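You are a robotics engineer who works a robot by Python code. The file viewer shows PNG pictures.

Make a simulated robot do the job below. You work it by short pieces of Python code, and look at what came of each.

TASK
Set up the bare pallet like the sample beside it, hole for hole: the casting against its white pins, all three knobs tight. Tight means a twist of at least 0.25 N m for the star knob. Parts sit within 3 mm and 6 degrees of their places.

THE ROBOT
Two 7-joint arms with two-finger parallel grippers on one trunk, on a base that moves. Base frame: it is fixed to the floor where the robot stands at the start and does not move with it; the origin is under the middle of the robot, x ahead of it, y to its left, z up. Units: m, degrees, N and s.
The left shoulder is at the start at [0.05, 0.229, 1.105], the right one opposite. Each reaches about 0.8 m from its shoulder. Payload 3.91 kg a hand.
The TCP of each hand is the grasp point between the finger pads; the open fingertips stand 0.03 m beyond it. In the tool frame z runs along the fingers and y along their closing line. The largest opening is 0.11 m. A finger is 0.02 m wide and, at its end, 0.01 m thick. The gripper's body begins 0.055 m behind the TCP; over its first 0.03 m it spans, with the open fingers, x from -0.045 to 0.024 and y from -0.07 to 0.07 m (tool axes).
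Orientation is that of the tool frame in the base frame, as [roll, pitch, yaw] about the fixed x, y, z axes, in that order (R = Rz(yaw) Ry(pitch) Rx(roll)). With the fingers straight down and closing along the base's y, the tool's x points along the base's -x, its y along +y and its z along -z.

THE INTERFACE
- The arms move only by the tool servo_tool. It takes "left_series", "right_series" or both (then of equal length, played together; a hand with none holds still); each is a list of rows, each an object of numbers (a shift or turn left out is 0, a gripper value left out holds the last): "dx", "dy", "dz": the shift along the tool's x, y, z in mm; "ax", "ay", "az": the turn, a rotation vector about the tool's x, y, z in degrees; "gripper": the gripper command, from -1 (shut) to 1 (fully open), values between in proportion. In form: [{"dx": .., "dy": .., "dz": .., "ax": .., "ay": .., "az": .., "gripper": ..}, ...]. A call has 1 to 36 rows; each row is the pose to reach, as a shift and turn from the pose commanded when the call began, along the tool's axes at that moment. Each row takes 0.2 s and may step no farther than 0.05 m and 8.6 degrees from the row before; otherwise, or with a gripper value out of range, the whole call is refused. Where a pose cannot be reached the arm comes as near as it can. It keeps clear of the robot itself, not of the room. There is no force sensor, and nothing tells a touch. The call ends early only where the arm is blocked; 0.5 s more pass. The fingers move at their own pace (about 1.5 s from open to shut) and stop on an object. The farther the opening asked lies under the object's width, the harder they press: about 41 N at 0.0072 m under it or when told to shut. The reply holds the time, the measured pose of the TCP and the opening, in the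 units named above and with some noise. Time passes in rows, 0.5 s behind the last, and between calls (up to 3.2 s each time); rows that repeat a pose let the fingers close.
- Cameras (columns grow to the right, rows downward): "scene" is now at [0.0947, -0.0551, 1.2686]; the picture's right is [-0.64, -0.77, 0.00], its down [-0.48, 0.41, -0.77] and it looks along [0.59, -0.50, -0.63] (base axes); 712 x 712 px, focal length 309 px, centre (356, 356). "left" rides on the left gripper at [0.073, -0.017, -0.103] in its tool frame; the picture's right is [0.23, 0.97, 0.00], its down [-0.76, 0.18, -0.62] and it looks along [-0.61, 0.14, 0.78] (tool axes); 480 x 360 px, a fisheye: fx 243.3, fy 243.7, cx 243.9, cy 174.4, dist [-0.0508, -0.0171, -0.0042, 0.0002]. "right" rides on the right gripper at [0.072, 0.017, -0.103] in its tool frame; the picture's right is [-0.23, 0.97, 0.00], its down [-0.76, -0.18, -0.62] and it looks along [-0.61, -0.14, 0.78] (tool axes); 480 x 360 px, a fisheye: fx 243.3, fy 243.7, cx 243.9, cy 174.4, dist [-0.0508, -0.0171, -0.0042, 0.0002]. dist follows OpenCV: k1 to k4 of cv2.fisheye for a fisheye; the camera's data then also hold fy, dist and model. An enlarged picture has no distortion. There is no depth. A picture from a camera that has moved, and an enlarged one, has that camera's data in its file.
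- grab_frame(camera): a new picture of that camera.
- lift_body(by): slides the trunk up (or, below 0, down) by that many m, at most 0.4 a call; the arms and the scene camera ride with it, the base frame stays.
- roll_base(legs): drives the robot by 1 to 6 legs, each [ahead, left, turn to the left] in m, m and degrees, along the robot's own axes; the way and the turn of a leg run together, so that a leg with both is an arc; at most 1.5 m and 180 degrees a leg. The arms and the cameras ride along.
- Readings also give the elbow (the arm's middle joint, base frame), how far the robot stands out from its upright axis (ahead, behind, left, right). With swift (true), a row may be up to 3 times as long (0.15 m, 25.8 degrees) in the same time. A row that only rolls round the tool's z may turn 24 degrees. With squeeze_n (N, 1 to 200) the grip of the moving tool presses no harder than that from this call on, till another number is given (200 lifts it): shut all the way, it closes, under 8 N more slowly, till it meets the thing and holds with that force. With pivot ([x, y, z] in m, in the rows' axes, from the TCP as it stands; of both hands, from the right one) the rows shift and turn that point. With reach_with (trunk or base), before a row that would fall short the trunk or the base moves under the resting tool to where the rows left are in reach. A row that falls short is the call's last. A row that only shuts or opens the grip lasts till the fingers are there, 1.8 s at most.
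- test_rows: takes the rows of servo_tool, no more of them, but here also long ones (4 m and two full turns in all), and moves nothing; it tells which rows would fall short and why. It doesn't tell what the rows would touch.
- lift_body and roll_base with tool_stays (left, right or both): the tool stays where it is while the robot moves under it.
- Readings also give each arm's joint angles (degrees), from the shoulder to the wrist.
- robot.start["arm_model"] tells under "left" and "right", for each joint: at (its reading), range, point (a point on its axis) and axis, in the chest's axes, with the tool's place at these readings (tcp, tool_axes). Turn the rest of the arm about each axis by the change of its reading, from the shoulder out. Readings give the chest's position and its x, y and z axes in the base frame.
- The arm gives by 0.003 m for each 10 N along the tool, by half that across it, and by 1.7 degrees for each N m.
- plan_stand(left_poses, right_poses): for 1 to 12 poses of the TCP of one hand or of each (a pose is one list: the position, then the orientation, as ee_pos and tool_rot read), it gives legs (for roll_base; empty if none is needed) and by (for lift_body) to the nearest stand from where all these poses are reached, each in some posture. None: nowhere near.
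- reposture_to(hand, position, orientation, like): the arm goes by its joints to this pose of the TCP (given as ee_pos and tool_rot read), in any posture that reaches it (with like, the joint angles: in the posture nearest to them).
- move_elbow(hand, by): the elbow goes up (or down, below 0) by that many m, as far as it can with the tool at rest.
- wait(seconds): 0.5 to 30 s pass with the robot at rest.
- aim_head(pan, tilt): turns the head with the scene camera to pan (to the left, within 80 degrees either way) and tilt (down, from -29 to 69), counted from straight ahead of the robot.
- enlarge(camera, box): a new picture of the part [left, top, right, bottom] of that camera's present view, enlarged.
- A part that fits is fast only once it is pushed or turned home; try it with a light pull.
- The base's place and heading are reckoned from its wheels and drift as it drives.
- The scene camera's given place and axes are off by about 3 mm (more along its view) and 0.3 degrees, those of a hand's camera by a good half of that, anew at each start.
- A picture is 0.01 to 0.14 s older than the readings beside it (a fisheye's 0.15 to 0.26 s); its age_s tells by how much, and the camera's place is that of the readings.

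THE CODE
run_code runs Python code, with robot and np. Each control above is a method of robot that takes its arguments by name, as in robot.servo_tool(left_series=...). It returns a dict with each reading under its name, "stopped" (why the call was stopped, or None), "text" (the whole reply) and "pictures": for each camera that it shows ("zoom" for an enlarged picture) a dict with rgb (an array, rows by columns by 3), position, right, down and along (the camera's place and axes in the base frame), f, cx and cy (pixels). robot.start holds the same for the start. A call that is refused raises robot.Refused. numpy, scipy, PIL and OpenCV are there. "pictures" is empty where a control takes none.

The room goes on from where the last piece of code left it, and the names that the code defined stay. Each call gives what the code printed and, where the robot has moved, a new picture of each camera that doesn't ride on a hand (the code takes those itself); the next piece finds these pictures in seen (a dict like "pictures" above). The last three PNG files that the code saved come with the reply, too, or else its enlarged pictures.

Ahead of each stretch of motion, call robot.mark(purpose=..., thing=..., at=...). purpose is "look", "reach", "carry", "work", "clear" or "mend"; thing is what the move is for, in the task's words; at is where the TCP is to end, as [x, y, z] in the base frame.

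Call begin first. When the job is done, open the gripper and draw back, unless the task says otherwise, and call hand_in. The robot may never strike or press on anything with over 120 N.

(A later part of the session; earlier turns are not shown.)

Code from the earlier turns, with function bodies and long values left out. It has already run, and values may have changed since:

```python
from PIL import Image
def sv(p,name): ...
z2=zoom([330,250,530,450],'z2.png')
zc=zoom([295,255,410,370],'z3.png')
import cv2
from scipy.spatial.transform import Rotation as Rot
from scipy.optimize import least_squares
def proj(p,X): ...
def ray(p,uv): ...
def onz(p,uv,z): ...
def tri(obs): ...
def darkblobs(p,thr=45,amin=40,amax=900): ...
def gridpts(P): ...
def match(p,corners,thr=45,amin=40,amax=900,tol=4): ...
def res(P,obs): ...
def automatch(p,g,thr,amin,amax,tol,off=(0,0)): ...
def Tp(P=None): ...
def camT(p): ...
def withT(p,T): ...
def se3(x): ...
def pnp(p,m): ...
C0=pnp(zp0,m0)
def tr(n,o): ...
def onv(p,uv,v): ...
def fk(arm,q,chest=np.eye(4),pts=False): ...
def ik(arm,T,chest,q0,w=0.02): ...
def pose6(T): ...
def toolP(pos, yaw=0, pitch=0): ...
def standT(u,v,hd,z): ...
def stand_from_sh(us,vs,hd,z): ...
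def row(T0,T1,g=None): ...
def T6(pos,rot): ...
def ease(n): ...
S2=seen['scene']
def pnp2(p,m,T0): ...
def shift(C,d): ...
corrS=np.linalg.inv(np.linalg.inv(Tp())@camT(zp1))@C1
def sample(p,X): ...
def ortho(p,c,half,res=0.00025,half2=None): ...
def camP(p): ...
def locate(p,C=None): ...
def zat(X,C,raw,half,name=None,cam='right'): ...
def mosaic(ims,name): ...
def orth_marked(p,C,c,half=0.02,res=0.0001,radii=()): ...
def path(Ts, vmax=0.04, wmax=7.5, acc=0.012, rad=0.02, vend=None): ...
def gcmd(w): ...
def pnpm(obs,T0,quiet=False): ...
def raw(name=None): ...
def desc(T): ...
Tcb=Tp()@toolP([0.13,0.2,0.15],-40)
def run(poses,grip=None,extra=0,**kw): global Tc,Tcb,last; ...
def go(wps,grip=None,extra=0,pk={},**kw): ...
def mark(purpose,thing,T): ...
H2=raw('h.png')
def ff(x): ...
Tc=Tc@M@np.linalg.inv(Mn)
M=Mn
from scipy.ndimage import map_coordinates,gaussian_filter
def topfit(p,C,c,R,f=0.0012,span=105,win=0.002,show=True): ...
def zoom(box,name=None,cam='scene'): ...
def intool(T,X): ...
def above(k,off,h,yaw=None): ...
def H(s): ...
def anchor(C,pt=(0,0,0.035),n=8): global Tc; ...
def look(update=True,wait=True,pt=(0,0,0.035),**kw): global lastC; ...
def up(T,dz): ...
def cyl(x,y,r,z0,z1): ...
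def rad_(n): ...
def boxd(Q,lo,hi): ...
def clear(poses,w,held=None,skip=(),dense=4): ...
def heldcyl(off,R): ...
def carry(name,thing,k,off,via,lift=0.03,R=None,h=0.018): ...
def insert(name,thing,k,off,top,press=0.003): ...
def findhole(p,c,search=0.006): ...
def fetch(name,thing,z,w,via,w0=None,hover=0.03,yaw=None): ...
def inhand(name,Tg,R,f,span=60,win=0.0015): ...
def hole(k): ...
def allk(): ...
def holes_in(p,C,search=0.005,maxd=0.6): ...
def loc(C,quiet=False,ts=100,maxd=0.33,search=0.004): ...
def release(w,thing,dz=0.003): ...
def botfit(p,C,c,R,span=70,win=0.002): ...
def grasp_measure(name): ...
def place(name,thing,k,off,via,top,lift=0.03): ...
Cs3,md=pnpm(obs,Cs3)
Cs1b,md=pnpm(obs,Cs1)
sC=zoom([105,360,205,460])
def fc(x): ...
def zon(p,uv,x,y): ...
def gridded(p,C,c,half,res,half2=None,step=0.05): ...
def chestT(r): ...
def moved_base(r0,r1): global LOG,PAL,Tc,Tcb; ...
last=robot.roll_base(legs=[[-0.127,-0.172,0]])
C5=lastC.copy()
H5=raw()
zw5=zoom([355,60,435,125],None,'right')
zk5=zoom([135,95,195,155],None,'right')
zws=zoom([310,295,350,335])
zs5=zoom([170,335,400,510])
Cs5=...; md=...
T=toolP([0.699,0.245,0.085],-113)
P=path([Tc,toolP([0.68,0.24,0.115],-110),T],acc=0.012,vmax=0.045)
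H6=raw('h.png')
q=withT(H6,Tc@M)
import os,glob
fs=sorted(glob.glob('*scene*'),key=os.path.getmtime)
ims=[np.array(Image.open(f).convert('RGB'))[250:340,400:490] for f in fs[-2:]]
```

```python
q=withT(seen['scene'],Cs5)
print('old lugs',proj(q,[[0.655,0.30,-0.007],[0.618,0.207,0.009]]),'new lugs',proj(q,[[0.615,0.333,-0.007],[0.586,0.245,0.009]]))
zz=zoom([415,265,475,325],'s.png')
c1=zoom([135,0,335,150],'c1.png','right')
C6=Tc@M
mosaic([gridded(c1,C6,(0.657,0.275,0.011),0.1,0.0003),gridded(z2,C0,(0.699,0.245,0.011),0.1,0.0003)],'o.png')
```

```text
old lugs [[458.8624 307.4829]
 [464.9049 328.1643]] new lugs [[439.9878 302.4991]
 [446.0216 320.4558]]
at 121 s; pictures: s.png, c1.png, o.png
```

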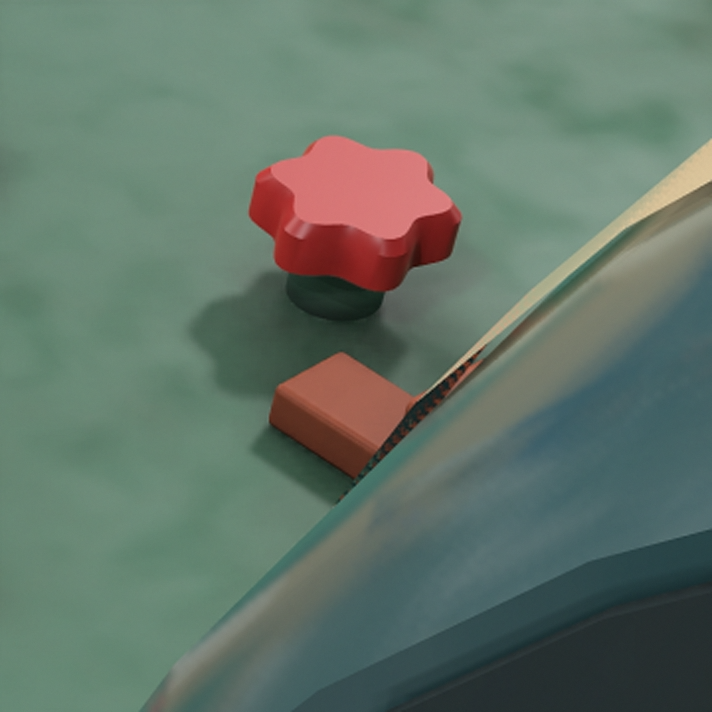

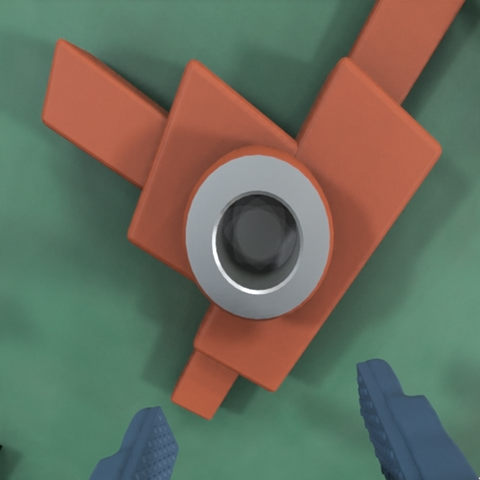

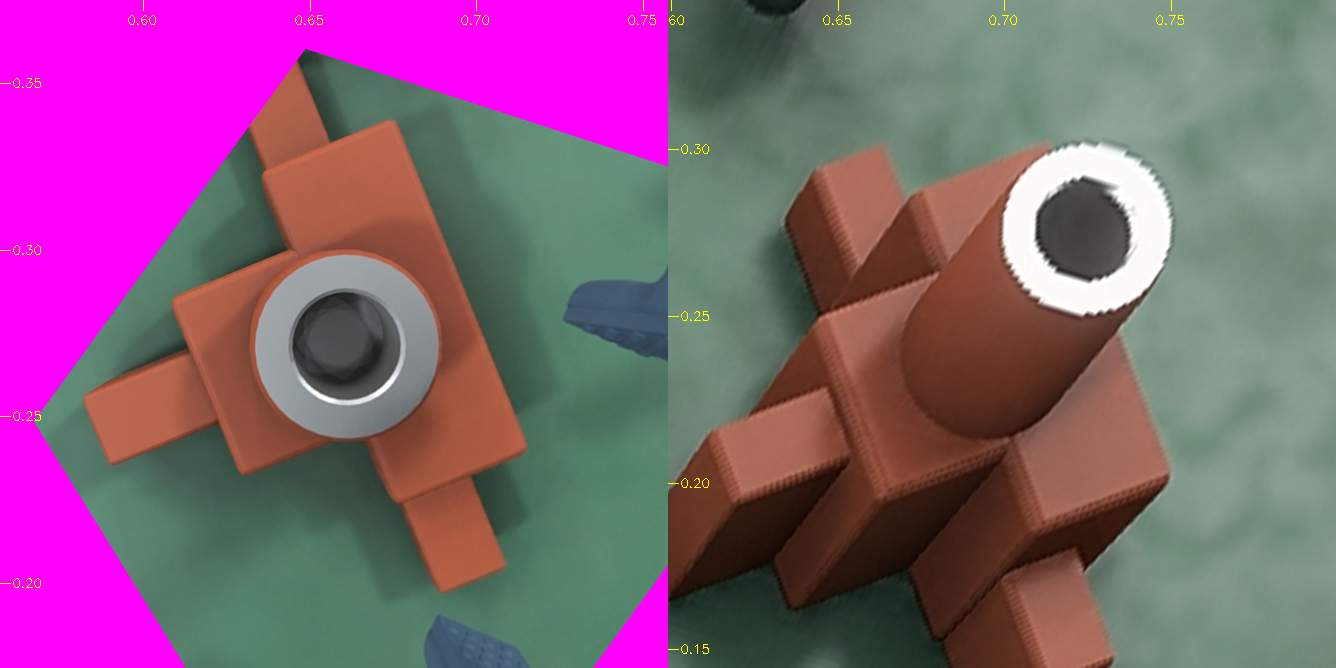

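```python
def circfit(p,C,c,R,win=0.002,a0=0,span=180,res=0.0001,sign=0):
    c=np.array(c,float);im,X=ortho(withT(p,C),c,R+0.006,res);g=gaussian_filter(im.astype(float),(1.0,1.0,0));n=im.shape[0]//2
    th=np.radians(a0+np.arange(-span,span,3.));cx=cy=0.;r0=R/res
    for w in [win/res,8,4]:
        rr=np.arange(r0-w,r0+w,0.5)
        pr=np.stack([map_coordinates(g[...,k],[n-cy-np.outer(np.sin(th),rr),n+cx+np.outer(np.cos(th),rr)],order=1) for k in range(3)],-1)
        G=np.gradient(pr,axis=1);gr=np.linalg.norm(G,axis=2) if sign==0 else sign*G.sum(2);Rr=rr[gr.argmax(1)]
        A_=np.c_[np.ones(len(th)),np.cos(th),np.sin(th)]
        so=least_squares(lambda x:np.r_[A_@x-Rr,0.3*(x[0]-R/res)],[r0,0,0],loss='cauchy',f_scale=1.5);r0=so.x[0];cx+=so.x[1];cy+=so.x[2]
    im=im.copy();cv2.circle(im,(int((n+cx)*16),int((n-cy)*16)),int(r0*16),(255,0,0),1,cv2.LINE_AA,4)
    return np.array([c[0]+cx*res,c[1]+cy*res,c[2]]),r0*res,np.median(abs(so.fun))*res,im
Xb,Rb,e,im=circfit(c1,C6,onz(withT(c1,C6),(258,237),0.038),0.0234);print(Xb,Rb,e)
q=withT(zz,Cs5);print('knob3',onz(q,(358,187),0.011),'lug',onz(q,(343,353),-0.007),onz(q,(278,388),-0.007))
T=toolP([Xb[0],Xb[1],0.043],-113.3);mark('reach','casting',T)
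P=path([Tc,up(T,0.036),T],acc=0.008,rad=0.012)
run(P+[T],grip=[0.07]*len(P)+[0]);Tg=Tc.copy()
H7=raw('h.png');c2=zoom([140,40,340,240],'c2.png','right')
```

```text
[0.6577 0.2742 0.038 ] 0.023321728526865433 4.601476649781944e-06
knob3 [0.6595 0.4007 0.011 ] lug [ 0.641   0.3623 -0.007 ] [ 0.6201  0.3538 -0.007 ]
rows 8 stopped None | read-cmd (tool) mm [ 0.8 -0.7  0.3] deg [ 0.1   0.19 -0.31] open 0.0507 q [21.6, 86.7, -51.0, 50.3, -72.5, 66.0, -73.4] chest z 1.2009
at 123 s; pictures: scene, h.png, c2.png
```

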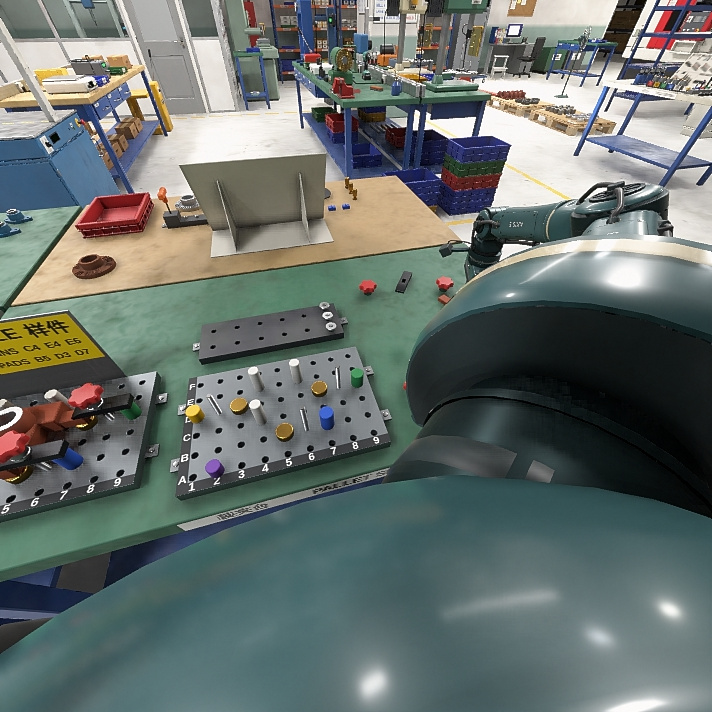

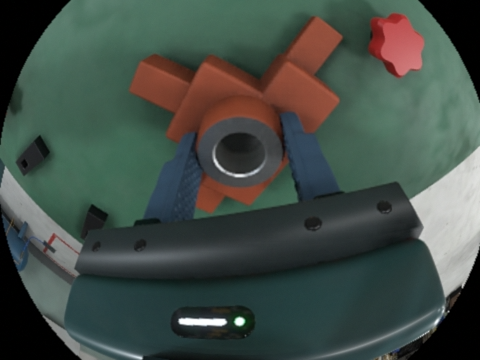

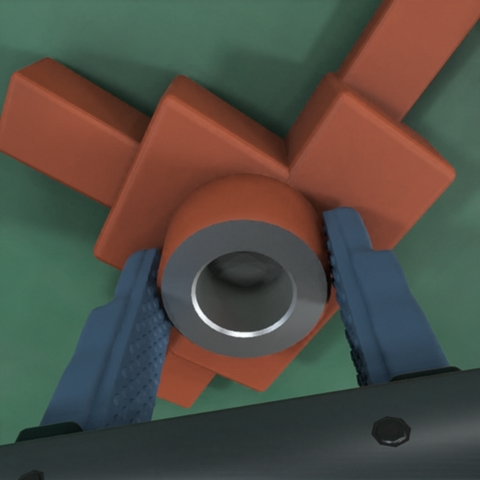

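```python
C7=Tc@M;zk3=zoom([355,5,435,85],None,'right');c2w=zoom([120,5,350,215],None,'right')
mark('carry','casting',toolP([0.16,0.108,0.077],-45))
go([up(Tc,0.035)],pk=dict(acc=0.006));robot.wait(seconds=0.5)
c3=zoom([140,40,340,240],None,'right');mosaic([c2['rgb'],c3['rgb']],'c.png');sv(raw(),'h.png')
```

```text
rows 5 stopped None | read-cmd (tool) mm [ 0.6 -0.2  1.7] deg [ 0.1   0.19 -0.21] open 0.0507 q [22.2, 91.0, -50.2, 53.9, -71.6, 68.5, -72.1] chest z 1.1996
at 126 s; pictures: scene, c.png, h.png
```

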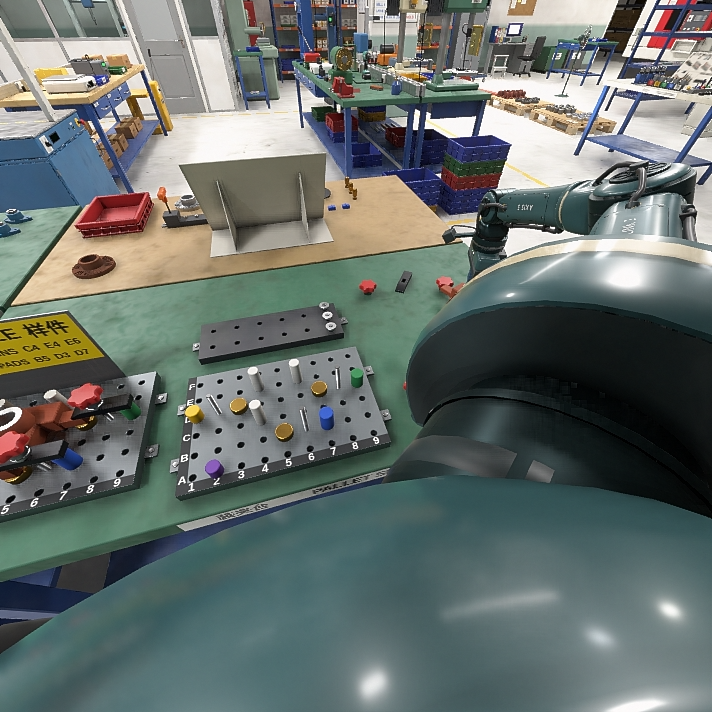

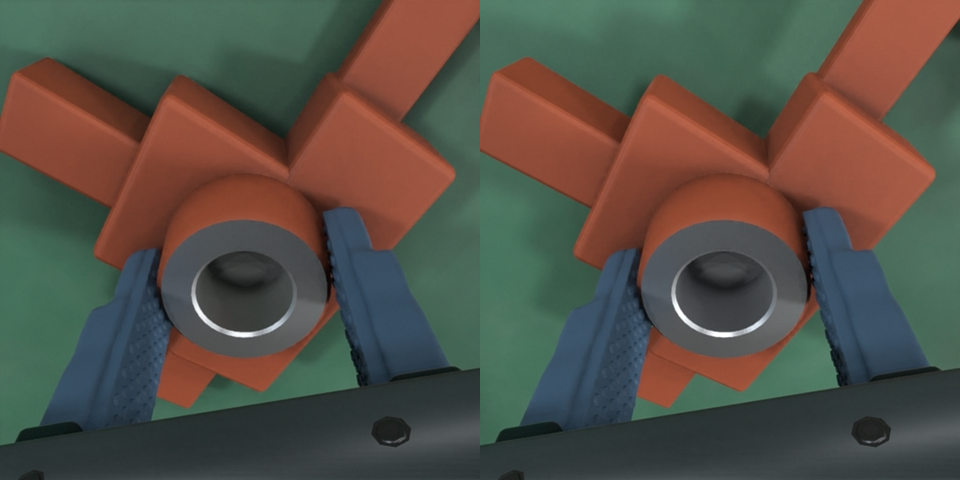

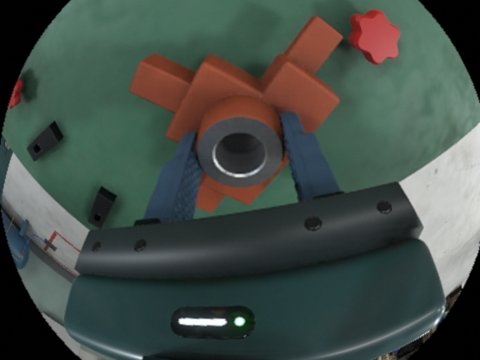

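```python
def Tz(x,y,z,deg):
    T=np.eye(4);T[:3,:3]=Rot.from_euler('z',deg,degrees=True).as_matrix();T[:3,3]=[x,y,z];return T
CAST=dict(body=(-0.0545,0.0545,-0.001,0.042,0.030),stem=(-0.030,0.030,-0.042,-0.001,0.030),B=(-0.011,0.011,-0.081,-0.042,0.029),L=(-0.091,-0.0545,0.001,0.023,0.013),R=(0.0545,0.091,0.001,0.023,0.021))
def wire(p,C,T,boxes,circles=(),sc=2,bottom=True,col=(0,255,255)):
    q=withT(p,np.linalg.inv(T)@C);im=cv2.resize(p['rgb'],None,fx=sc,fy=sc,interpolation=cv2.INTER_CUBIC)
    def pl(P):
        uv=(proj(q,P)*sc-0.5)*16;cv2.polylines(im,[uv.astype(np.int32)],False,col,1,cv2.LINE_AA,4)
    for a0,a1,b0,b1,h in boxes:
        for z in ((0,h) if bottom else (h,)): pl([[a0,b0,z],[a1,b0,z],[a1,b1,z],[a0,b1,z],[a0,b0,z]])
    for x,y,z,r_ in circles: pl([[x+r_*np.cos(t),y+r_*np.sin(t),z] for t in np.linspace(0,2*np.pi,60)])
    return im
Xb2,Rb,e,im=circfit(c2,C7,onz(withT(c2,C7),(244,288),0.038),0.0234);print(Xb2,Rb,e)
Tcast=Tz(Xb2[0],Xb2[1],-0.020,-68.3)
bossc=[(0,0,0.058,0.0234),(0,0,0.030,0.026)]
Image.fromarray(wire(c2w,C7,Tcast,CAST.values(),bossc)).save('a.png')
Image.fromarray(wire(c1,C6,Tz(Xb[0],Xb[1],-0.02,-68.3),CAST.values(),bossc)).save('b.png')
Xs,Rs,e,im=circfit(sC,Cs3,(0.16,0.108,0.072),0.0234);print(Xs,Rs,e)
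Image.fromarray(wire(sC,Cs3,Tz(0.16,0.108,0.014,0),CAST.values(),bossc+[(-0.04,-0.028,0.044,0.01),(-0.04,0.052,0.044,0.01),(0.04,0.052,0.044,0.01)],sc=1.5)).save('c.png')
```

```text
[0.6554 0.276  0.038 ] 0.023798484568760114 0.00015259866787102966
[0.1598 0.1082 0.072 ] 0.023502277429566107 4.8329042424649064e-05
at 126 s; pictures: a.png, b.png, c.png
```

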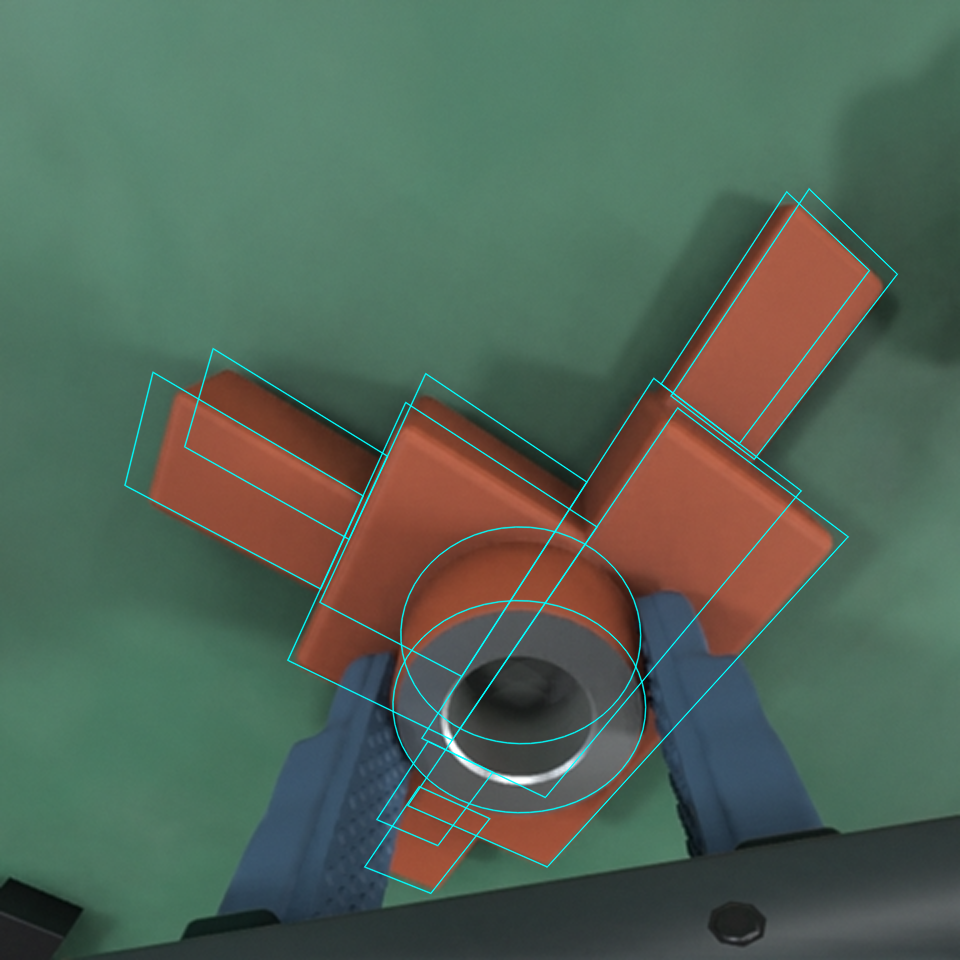

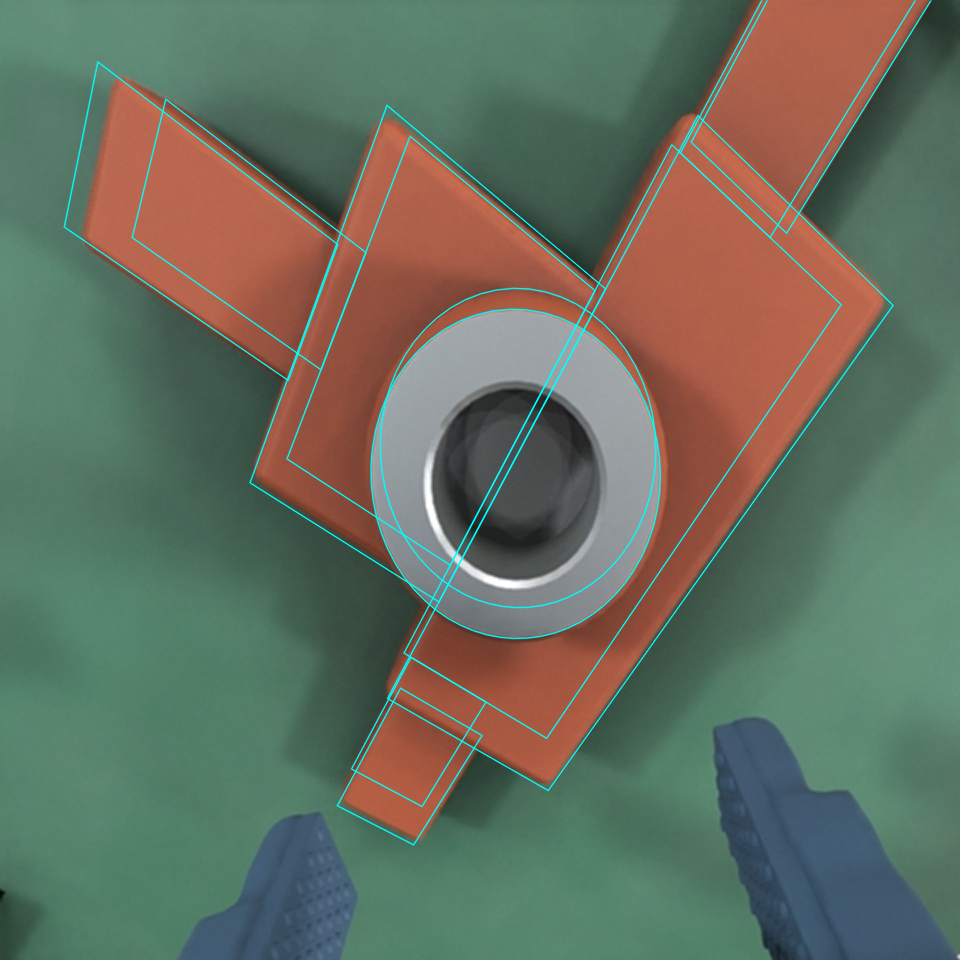

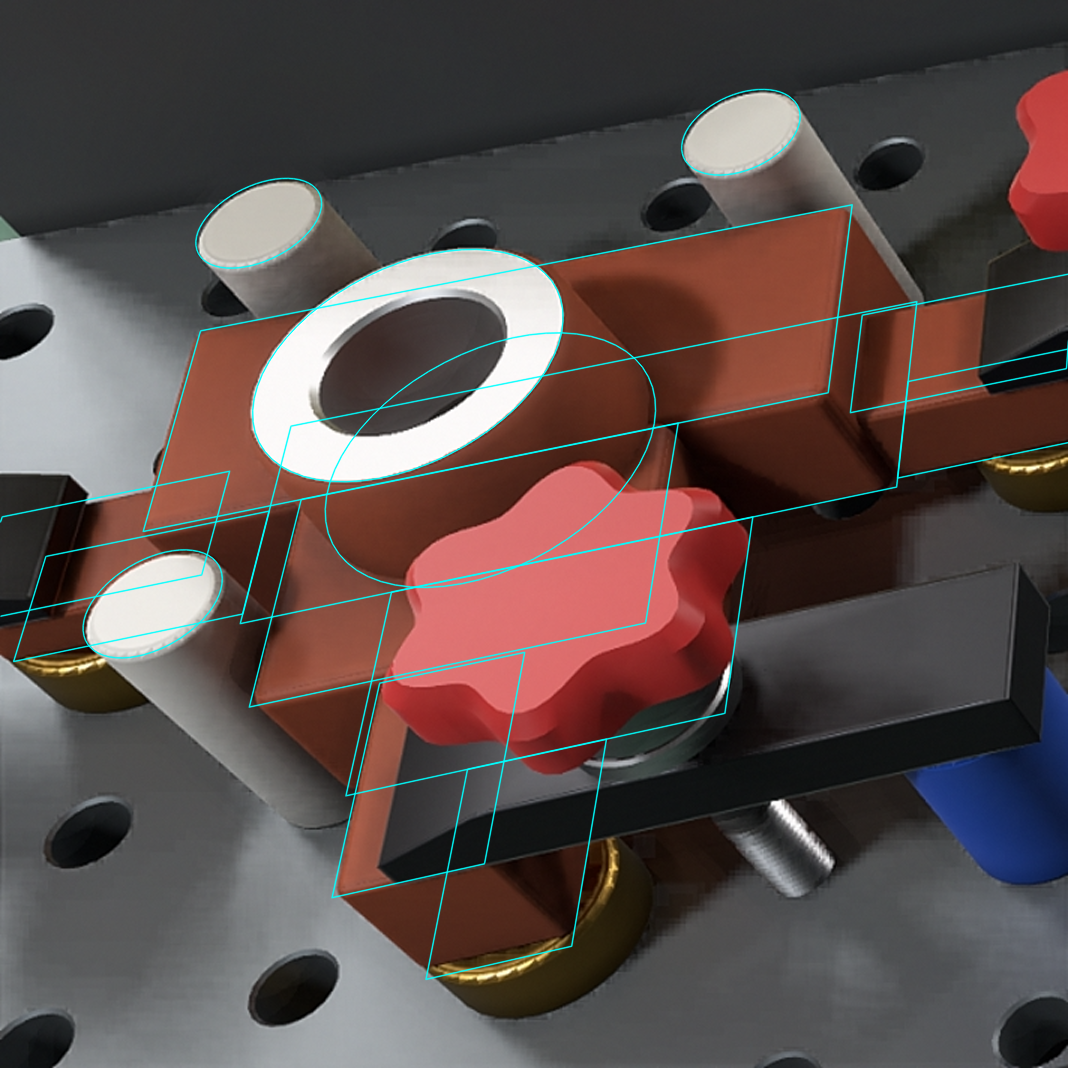

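```python
P=path([Tc,toolP([0.58,0.25,0.158],-100),toolP([0.24,0.125,0.158],-47),toolP([0.165,0.105,0.155],-45),toolP([0.163,0.105,0.135],-45)],acc=0.010,vmax=0.038,rad=0.02)
print(len(P),robot.test_rows(right_series=[row(Tc,x) for x in P])['text'])
run(P)
Tv=look(search=0.006,maxd=0.42)
C8=lastC.copy();c4=zoom([120,5,350,215],None,'right');sv(raw(),'h.png')
zs6=zoom([200,300,380,480],'s.png');Cs6,md=pnpm([(zs6,holes_in(zs6,Cs5,0.004,1.0)[0])],Cs5);print(md,Cs6[:3,3])
mosaic([c2w['rgb'],c4['rgb']],'c.png')
```

```text
19 every row is in reach
rows 19 stopped None | read-cmd (tool) mm [0.8 1.6 1. ] deg [0.53 0.21 0.09] open 0.0507 q [56.1, 51.4, -57.8, 113.2, -106.7, 101.8, -45.6] chest z 1.1984
tiles 14 holes 19 ['pad2', 'blue', 'yellow', 'pin2', 'purple', 'pin1', 'pad1'] med px 0.143
 cmd  pos mm [163. 105. 135.] yaw -45.00 tilt v 0.00 u -0.00
 seen pos mm [162.19 106.38 136.71] yaw -45.17 tilt v 0.04 u -0.45
0.029664620016962028 [ 0.2126 -0.2609  0.5243]
at 131 s; pictures: scene, h.png, s.png, c.png
```

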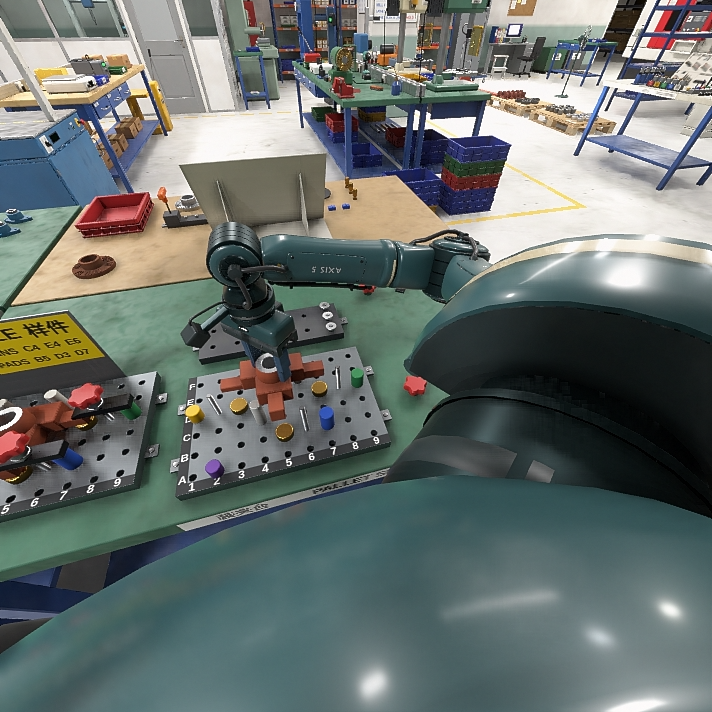

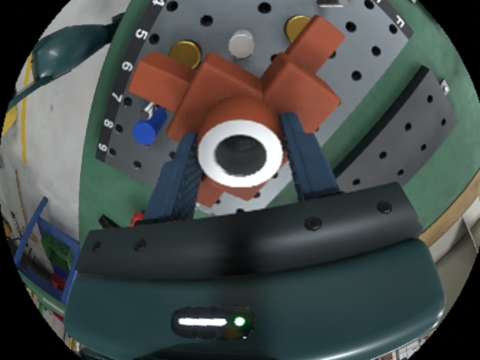

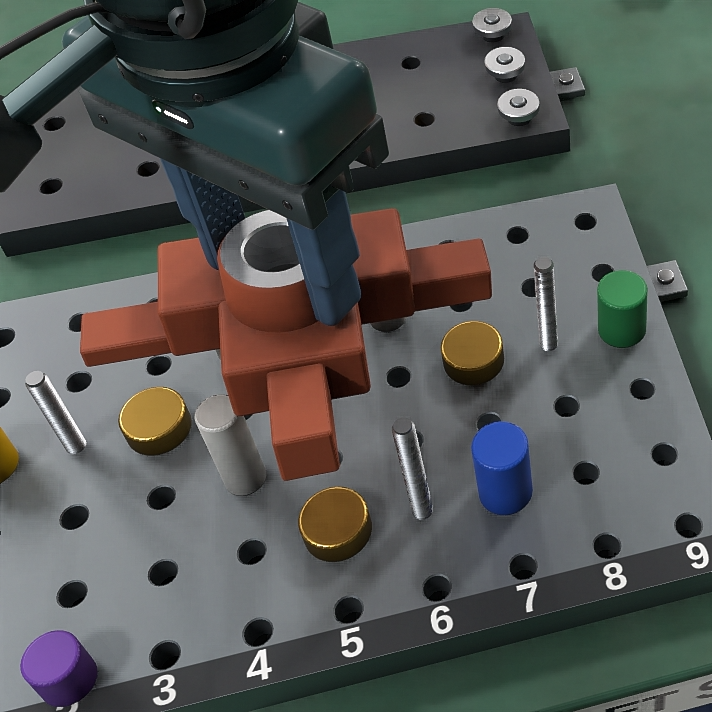

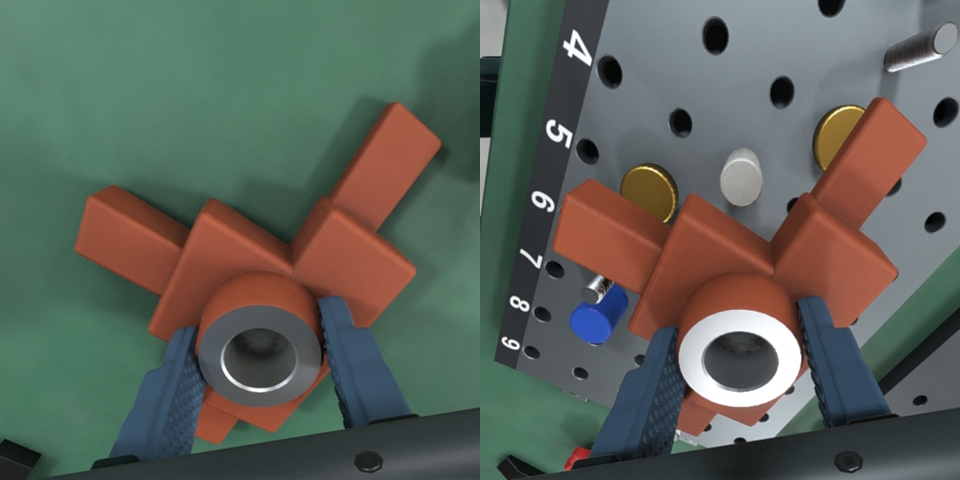

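```python
from scipy.ndimage import distance_transform_edt as edt
def castmask(p):
    a=cv2.GaussianBlur(p['rgb'],(0,0),0.6).astype(float);r_,g_,b_=a[...,0],a[...,1],a[...,2]
    m=(r_>1.38*g_+3)&(g_<b_*1.75+6)&(r_<3.2*g_+10)
    m=cv2.morphologyEx(m.astype(np.uint8),cv2.MORPH_OPEN,np.ones((3,3)))>0
    fing=(b_>1.35*r_+3)&(b_>1.15*g_)
    return m,fing
def boxpts(boxes,fr):
    P=[];corn=[]
    for a0,a1,b0,b1,h in boxes:
        lo=np.array([a0+fr,b0+fr,fr]);hi=np.array([a1-fr,b1-fr,h-fr]);c=np.array([[x,y,z] for x in(lo[0],hi[0]) for y in(lo[1],hi[1]) for z in(lo[2],hi[2])]);corn.append(c)
        for i in range(8):
            for j in range(i):
                if np.sum(c[i]!=c[j])==1:
                    n=int(np.linalg.norm(c[i]-c[j])/0.0015);P+=[c[i]+(c[j]-c[i])*t for t in np.linspace(0.08,0.92,n)]
    return np.array(P),corn
def castfit(views,T0,free=range(6),fr=0.0015,boxes=None):
    boxes=boxes or [(-0.0545,0.0545,-0.001,0.042,0.030),(-0.030,0.030,-0.042,0.01,0.030),(-0.011,0.011,-0.079,-0.03,0.029),(-0.091,-0.04,0.001,0.023,0.013),(0.04,0.091,0.001,0.023,0.021)]
    P,corn=boxpts(boxes,fr);T=T0.copy();free=list(free);pre=[]
    for p,C in views:
        m,fg=castmask(p);pre.append((edt(~m)-edt(m)+np.where(m,0.5,-0.5),edt(~fg)))
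    for it in range(5):
        sel=[]
        for (p,C),(sd,df) in zip(views,pre):
            q=withT(p,np.linalg.inv(T)@C);im=np.zeros((p['rgb'].shape[0]*2,p['rgb'].shape[1]*2),np.uint8)
            for c in corn: cv2.fillConvexPoly(im,cv2.convexHull((proj(q,c)*2).astype(np.int32)),1)
            th=np.linspace(0,2*np.pi,30);cv2.fillConvexPoly(im,cv2.convexHull((proj(q,[[0.029*np.cos(t),0.029*np.sin(t),z] for t in th for z in(0.03,0.06)])*2).astype(np.int32)),1)
            d=edt(im);uv=proj(q,P);ins=(uv>8).all(1)&(uv[:,0]<p['rgb'].shape[1]-8)&(uv[:,1]<p['rgb'].shape[0]-8)
            ii=np.where(ins)[0];ii=ii[d[(uv[ii,1]*2).astype(int),(uv[ii,0]*2).astype(int)]<2.1];ii=ii[df[uv[ii,1].astype(int),uv[ii,0].astype(int)]>14];sel.append(ii)
        def f(x):
            xx=np.zeros(6);xx[free]=x;Tx=T@se3(xx);o=[]
            for (p,C),(sd,df),ii in zip(views,pre,sel):
                q=withT(p,np.linalg.inv(Tx)@C);uv=proj(q,P[ii]);dep=(P[ii]-q['position'])@q['along']
                o.append(map_coordinates(sd,[uv[:,1]-.5,uv[:,0]-.5],order=1,mode='nearest')*dep/p['f']+fr)
            return np.concatenate(o)*1e3
        so=least_squares(f,np.zeros(len(free)),loss='cauchy',f_scale=[2,1,0.5,0.3,0.3][it],x_scale=np.array([.001]*3+[.01]*3)[free],diff_step=None)
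        xx=np.zeros(6);xx[free]=so.x;T=T@se3(xx)
    print(' casting at mm',(T[:3,3]*1e3).round(2),'rot xyz',Rot.from_matrix(T[:3,:3]).as_euler('xyz',degrees=True).round(2),'n',[len(i) for i in sel],'med',np.median(abs(so.fun)).round(2))
    return T
zs7=zoom([215,335,335,455])
Tk=castfit([(c4,C8),(zs7,Cs6)],Tz(0.162,0.106,0.071,0))
castfit([(c4,C8)],Tk);castfit([(c2w,C7)],Tcast);castfit([(c1,C6)],Tcast)
castfit([(sC,Cs3),(zc,Cs1b)],Tz(0.16,0.108,0.014,0),free=[0,1,5])
Image.fromarray(wire(c4,C8,Tk,CAST.values(),bossc)).save('a.png');Image.fromarray(wire(zs7,Cs6,Tk,CAST.values(),bossc,sc=1.3)).save('b.png')
```

```text
casting at mm [159.58 103.7   71.81] rot xyz [-2.45  2.66 -0.63] n [276, 372] med 0.35
 casting at mm [159.35 103.6   71.86] rot xyz [-2.16  4.21 -0.48] n [272] med 0.29
 casting at mm [656.84 274.74 -21.28] rot xyz [  0.78   0.62 -67.81] n [301] med 0.27
 casting at mm [656.71 274.86 -18.24] rot xyz [  1.31   2.27 -67.67] n [404] med 0.23
 casting at mm [159.51 107.98  14.  ] rot xyz [ 0.    0.   -0.04] n [301, 292] med 0.94
at 131 s; pictures: a.png, b.png
```

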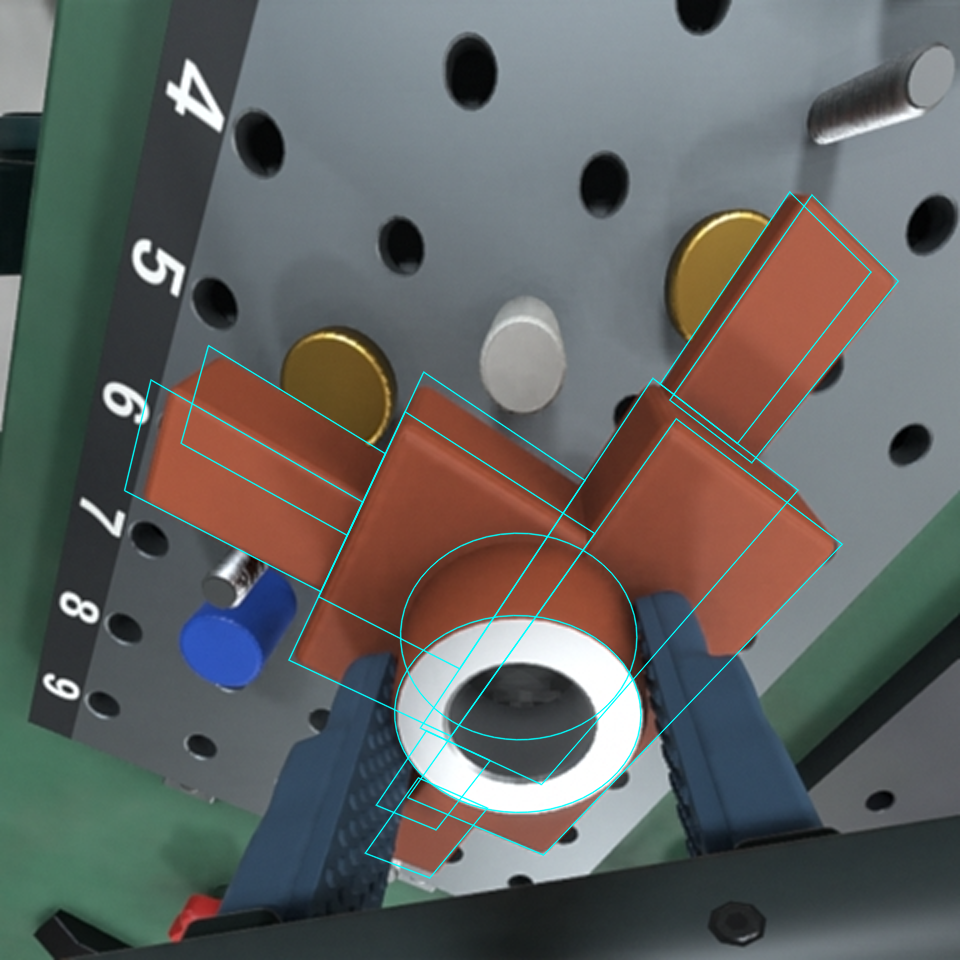

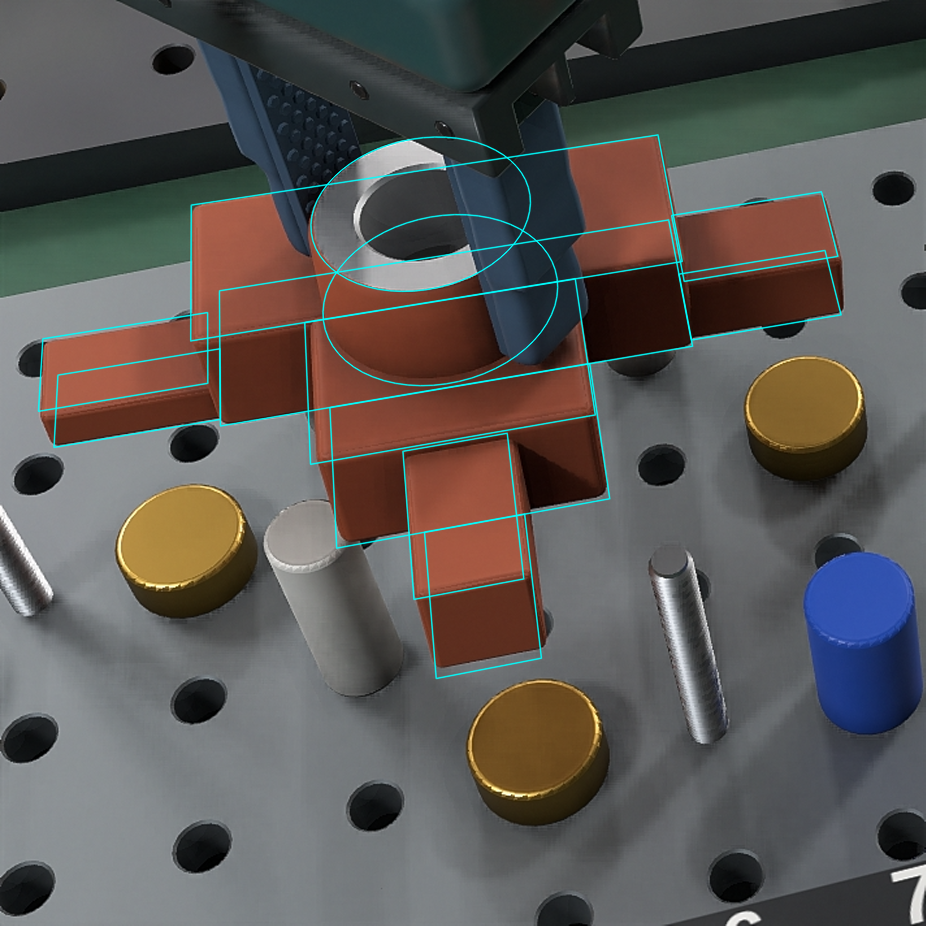

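```python
print(intool(C8@np.linalg.inv(M),Tk[:3,3])*1e3)
T=toolP([0.1655,0.1045,0.077],-44.8)
go([toolP([0.1665,0.1045,0.122],-44.8),toolP([0.1665,0.1045,0.09],-44.8),T],pk=dict(acc=0.005,vmax=0.014,rad=0.005))
Tv=look(update=False,maxd=0.4);C8=lastC.copy()
c4=zoom([120,5,350,215],None,'right');zs7=zoom([220,345,340,465])
Tk=castfit([(c4,C8),(zs7,Cs6)],Tz(0.1655,0.1045,0.014,0))
Image.fromarray(wire(c4,C8,Tk,CAST.values(),bossc)).save('a.png');Image.fromarray(wire(zs7,Cs6,Tk,CAST.values(),bossc,sc=1.3)).save('b.png')
```

```text
[ 3.3544  0.2719 64.9269]
rows 8 stopped None | read-cmd (tool) mm [-0.2 -0.6 -1.4] deg [ 0.28 -0.02 -0.13] open 0.0502 q [50.4, 51.8, -61.3, 111.5, -113.1, 94.7, -47.6] chest z 1.1999
tiles 13 holes 19 ['pad2', 'blue', 'yellow', 'pin2', 'pad1'] med px 0.17
 cmd  pos mm [165.5 104.5  77. ] yaw -44.80 tilt v 0.00 u -0.00
 seen pos mm [166.65 104.59  80.16] yaw -44.68 tilt v -0.09 u -0.00
 casting at mm [166.1  103.51  15.12] rot xyz [-0.72 -0.26 -0.54] n [330, 385] med 0.34
at 133 s; pictures: scene, a.png, b.png
```

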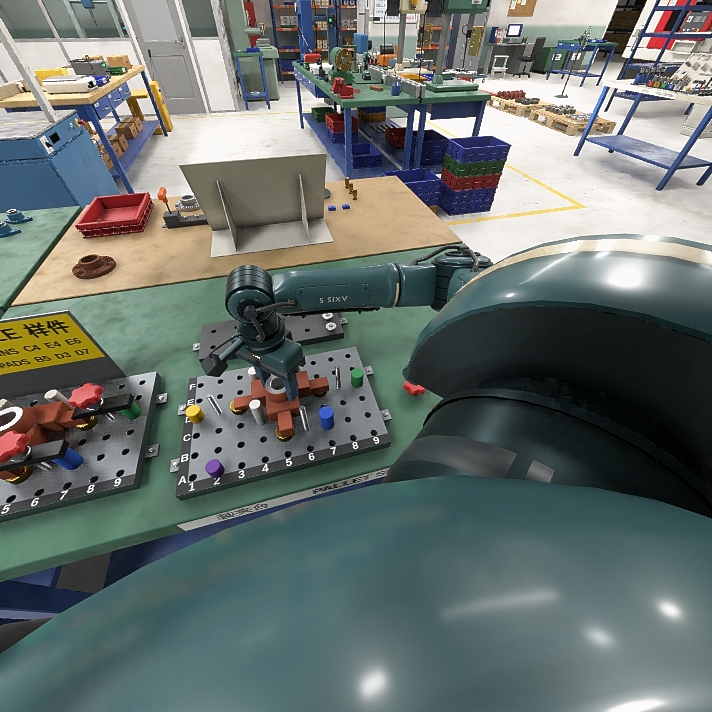

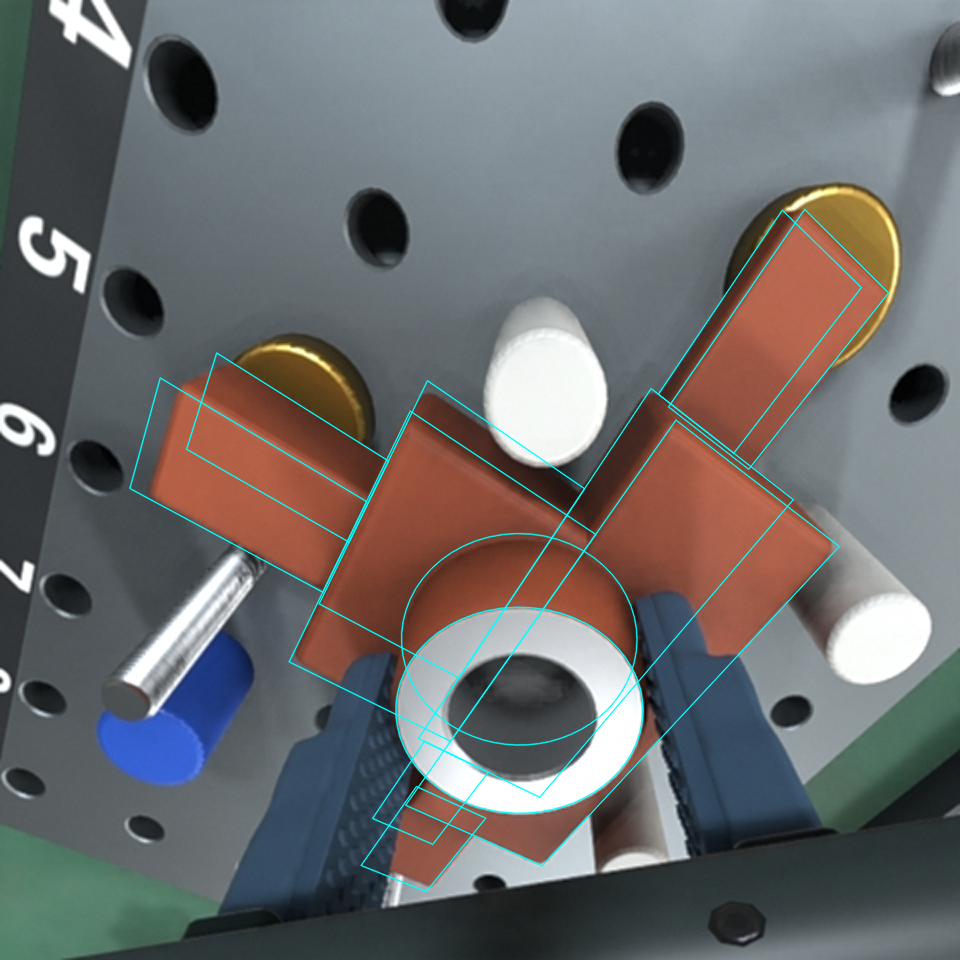

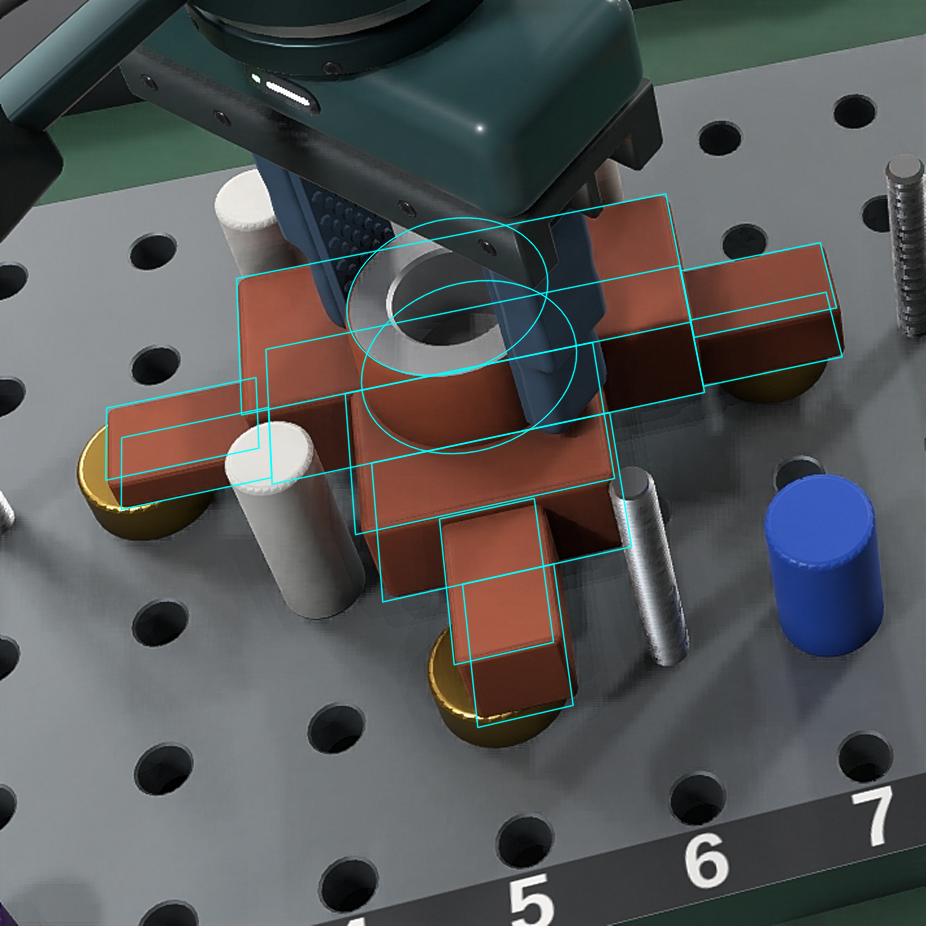

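```python
def edgeline(p,C,P0,P1,z,nrm,win=0.003,n=30,fn=None):
    # finds the edge near the segment P0-P1 (pallet xy at height z), searching along nrm
    q=withT(p,C);nrm=np.array(nrm,float);ts=np.linspace(0,1,n);ds=np.arange(-win,win,0.00005)
    B_=np.array(P0)[None]*(1-ts[:,None])+np.array(P1)[None]*ts[:,None]
    X=np.zeros((n,len(ds),3));X[...,:2]=B_[:,None]+ds[None,:,None]*nrm;X[...,2]=z
    a=sample(q,X).astype(float);s=fn(a) if fn else (a[...,0]-a[...,1])/(a[...,0]+a[...,1]+10)
    s=gaussian_filter(s,(0.5,2));d=ds[np.gradient(s,axis=1).argmin(1)]
    return B_+d[:,None]*nrm
def backedge(p,C,u0,v0,segs=((-0.051,-0.041),(0.034,0.051))):
    E=np.vstack([edgeline(p,C,(u0+a,v0+0.042),(u0+b,v0+0.042),0.0432,(0,1)) for a,b in segs])
    so=least_squares(lambda x:(x[0]+x[1]*(E[:,0]-0.16)-E[:,1])*1e3,[v0+0.042,0],loss='cauchy',f_scale=0.15);return round(so.x[0]*1e3,2),round(np.degrees(so.x[1]),2),round(np.median(abs(so.fun)),2)
print('ours',backedge(zs7,Cs6,0.166,0.1035,((-0.052,-0.044),(0.040,0.052))))
print('sample',backedge(sC,Cs3,0.16,0.108,((-0.052,-0.042),(0.012,0.051))))
def lugedges(p,C,u0,v0):
    a=edgeline(p,C,(u0-0.088,v0+0.023),(u0-0.064,v0+0.023),0.026,(0,1));b=edgeline(p,C,(u0+0.06,v0+0.023),(u0+0.085,v0+0.023),0.034,(0,1))
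    c=edgeline(p,C,(u0-0.088,v0+0.001),(u0-0.072,v0+0.001),0.015,(0,-1));d=edgeline(p,C,(u0+0.06,v0+0.001),(u0+0.085,v0+0.001),0.015,(0,-1))
    return [(np.median(x,0)*1e3).round(2) for x in (a,b,c,d)]
print(lugedges(zs7,Cs6,0.166,0.1035))
mosaic([gridded(zs7,Cs6,(0.165,0.10,0.0432),0.11,0.0002,0.08,0.02)],'o.png')
```

```text
ours (np.float64(146.93), np.float64(-0.37), np.float64(0.11))
sample (np.float64(150.76), np.float64(0.17), np.float64(0.12))
[array([ 90.  , 127.75]), array([238.5 , 127.25]), array([ 86. , 105.2]), array([238.5 , 104.78])]
at 133 s; pictures: o.png
```

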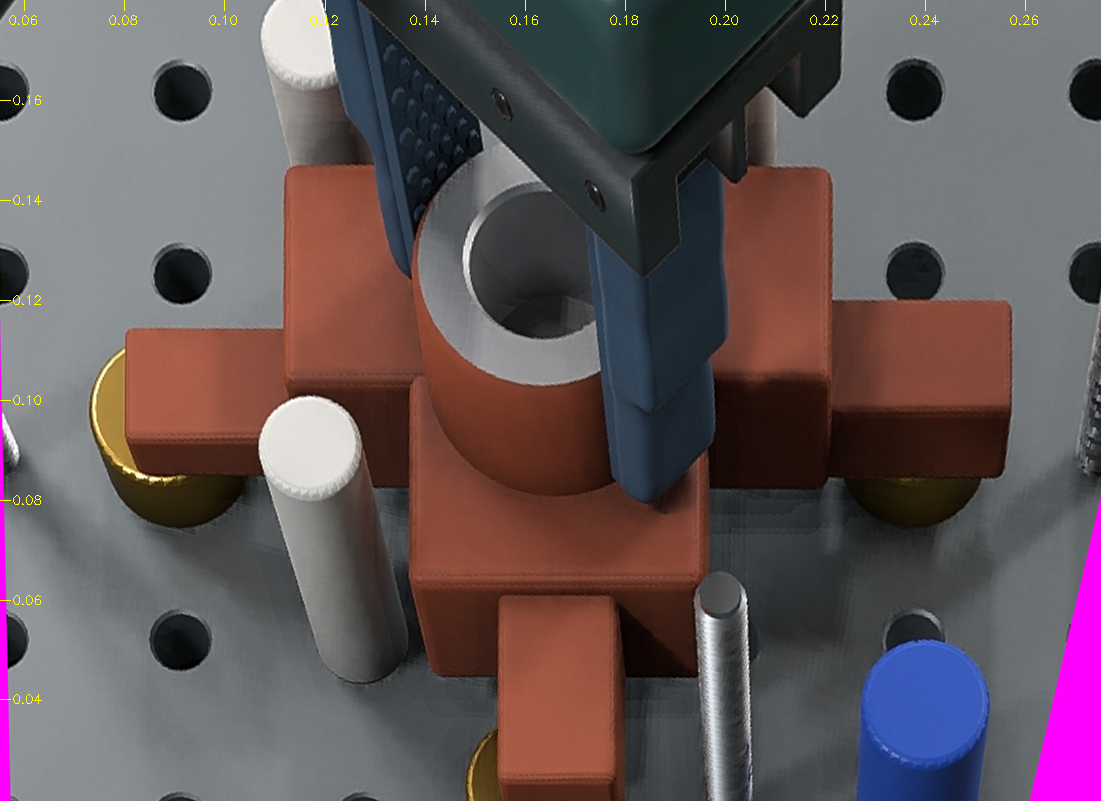

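```python
T=Tc.copy();T[:3,3]+=[-0.0080,0.0052,0.0004];T[:3,:3]=Rot.from_euler('z',0.25,degrees=True).as_matrix()@T[:3,:3]
mark('work','casting against its white pins',T)
go([T],pk=dict(acc=0.002))
Tv=look(update=False,maxd=0.4);C8=lastC.copy()
c4=zoom([120,5,350,215],None,'right');zs7=zoom([220,345,340,465])
print('ours',backedge(zs7,Cs6,0.16,0.108,((-0.052,-0.044),(0.040,0.052))));print(lugedges(zs7,Cs6,0.16,0.108))
mosaic([gridded(zs7,Cs6,(0.165,0.10,0.0432),0.11,0.0002,0.08,0.02)],'o.png')
pc=zat([0.12,0.08,0.04],C8,H2,35);pe=zat([0.12,0.155,0.045],C8,H2,35);mosaic([pc['rgb'],pe['rgb']],'p.png')
```

```text
rows 5 stopped None | read-cmd (tool) mm [ 0.3 -1.9 -1.8] deg [ 0.38 -0.12  0.12] open 0.0504 q [51.2, 50.2, -61.6, 109.6, -113.3, 95.2, -48.0] chest z 1.1997
tiles 15 holes 20 ['blue', 'yellow', 'pin2', 'pin1', 'pad1'] med px 0.214
 cmd  pos mm [157.5 109.7  77.4] yaw -44.55 tilt v 0.00 u -0.00
 seen pos mm [159.36 108.4   80.19] yaw -44.67 tilt v -0.23 u 0.01
ours (np.float64(150.96), np.float64(0.09), np.float64(0.08))
[array([ 84.  , 131.75]), array([232.5 , 130.95]), array([ 80.  , 109.15]), array([232.5, 108.3])]
at 135 s; pictures: scene, o.png, p.png
```

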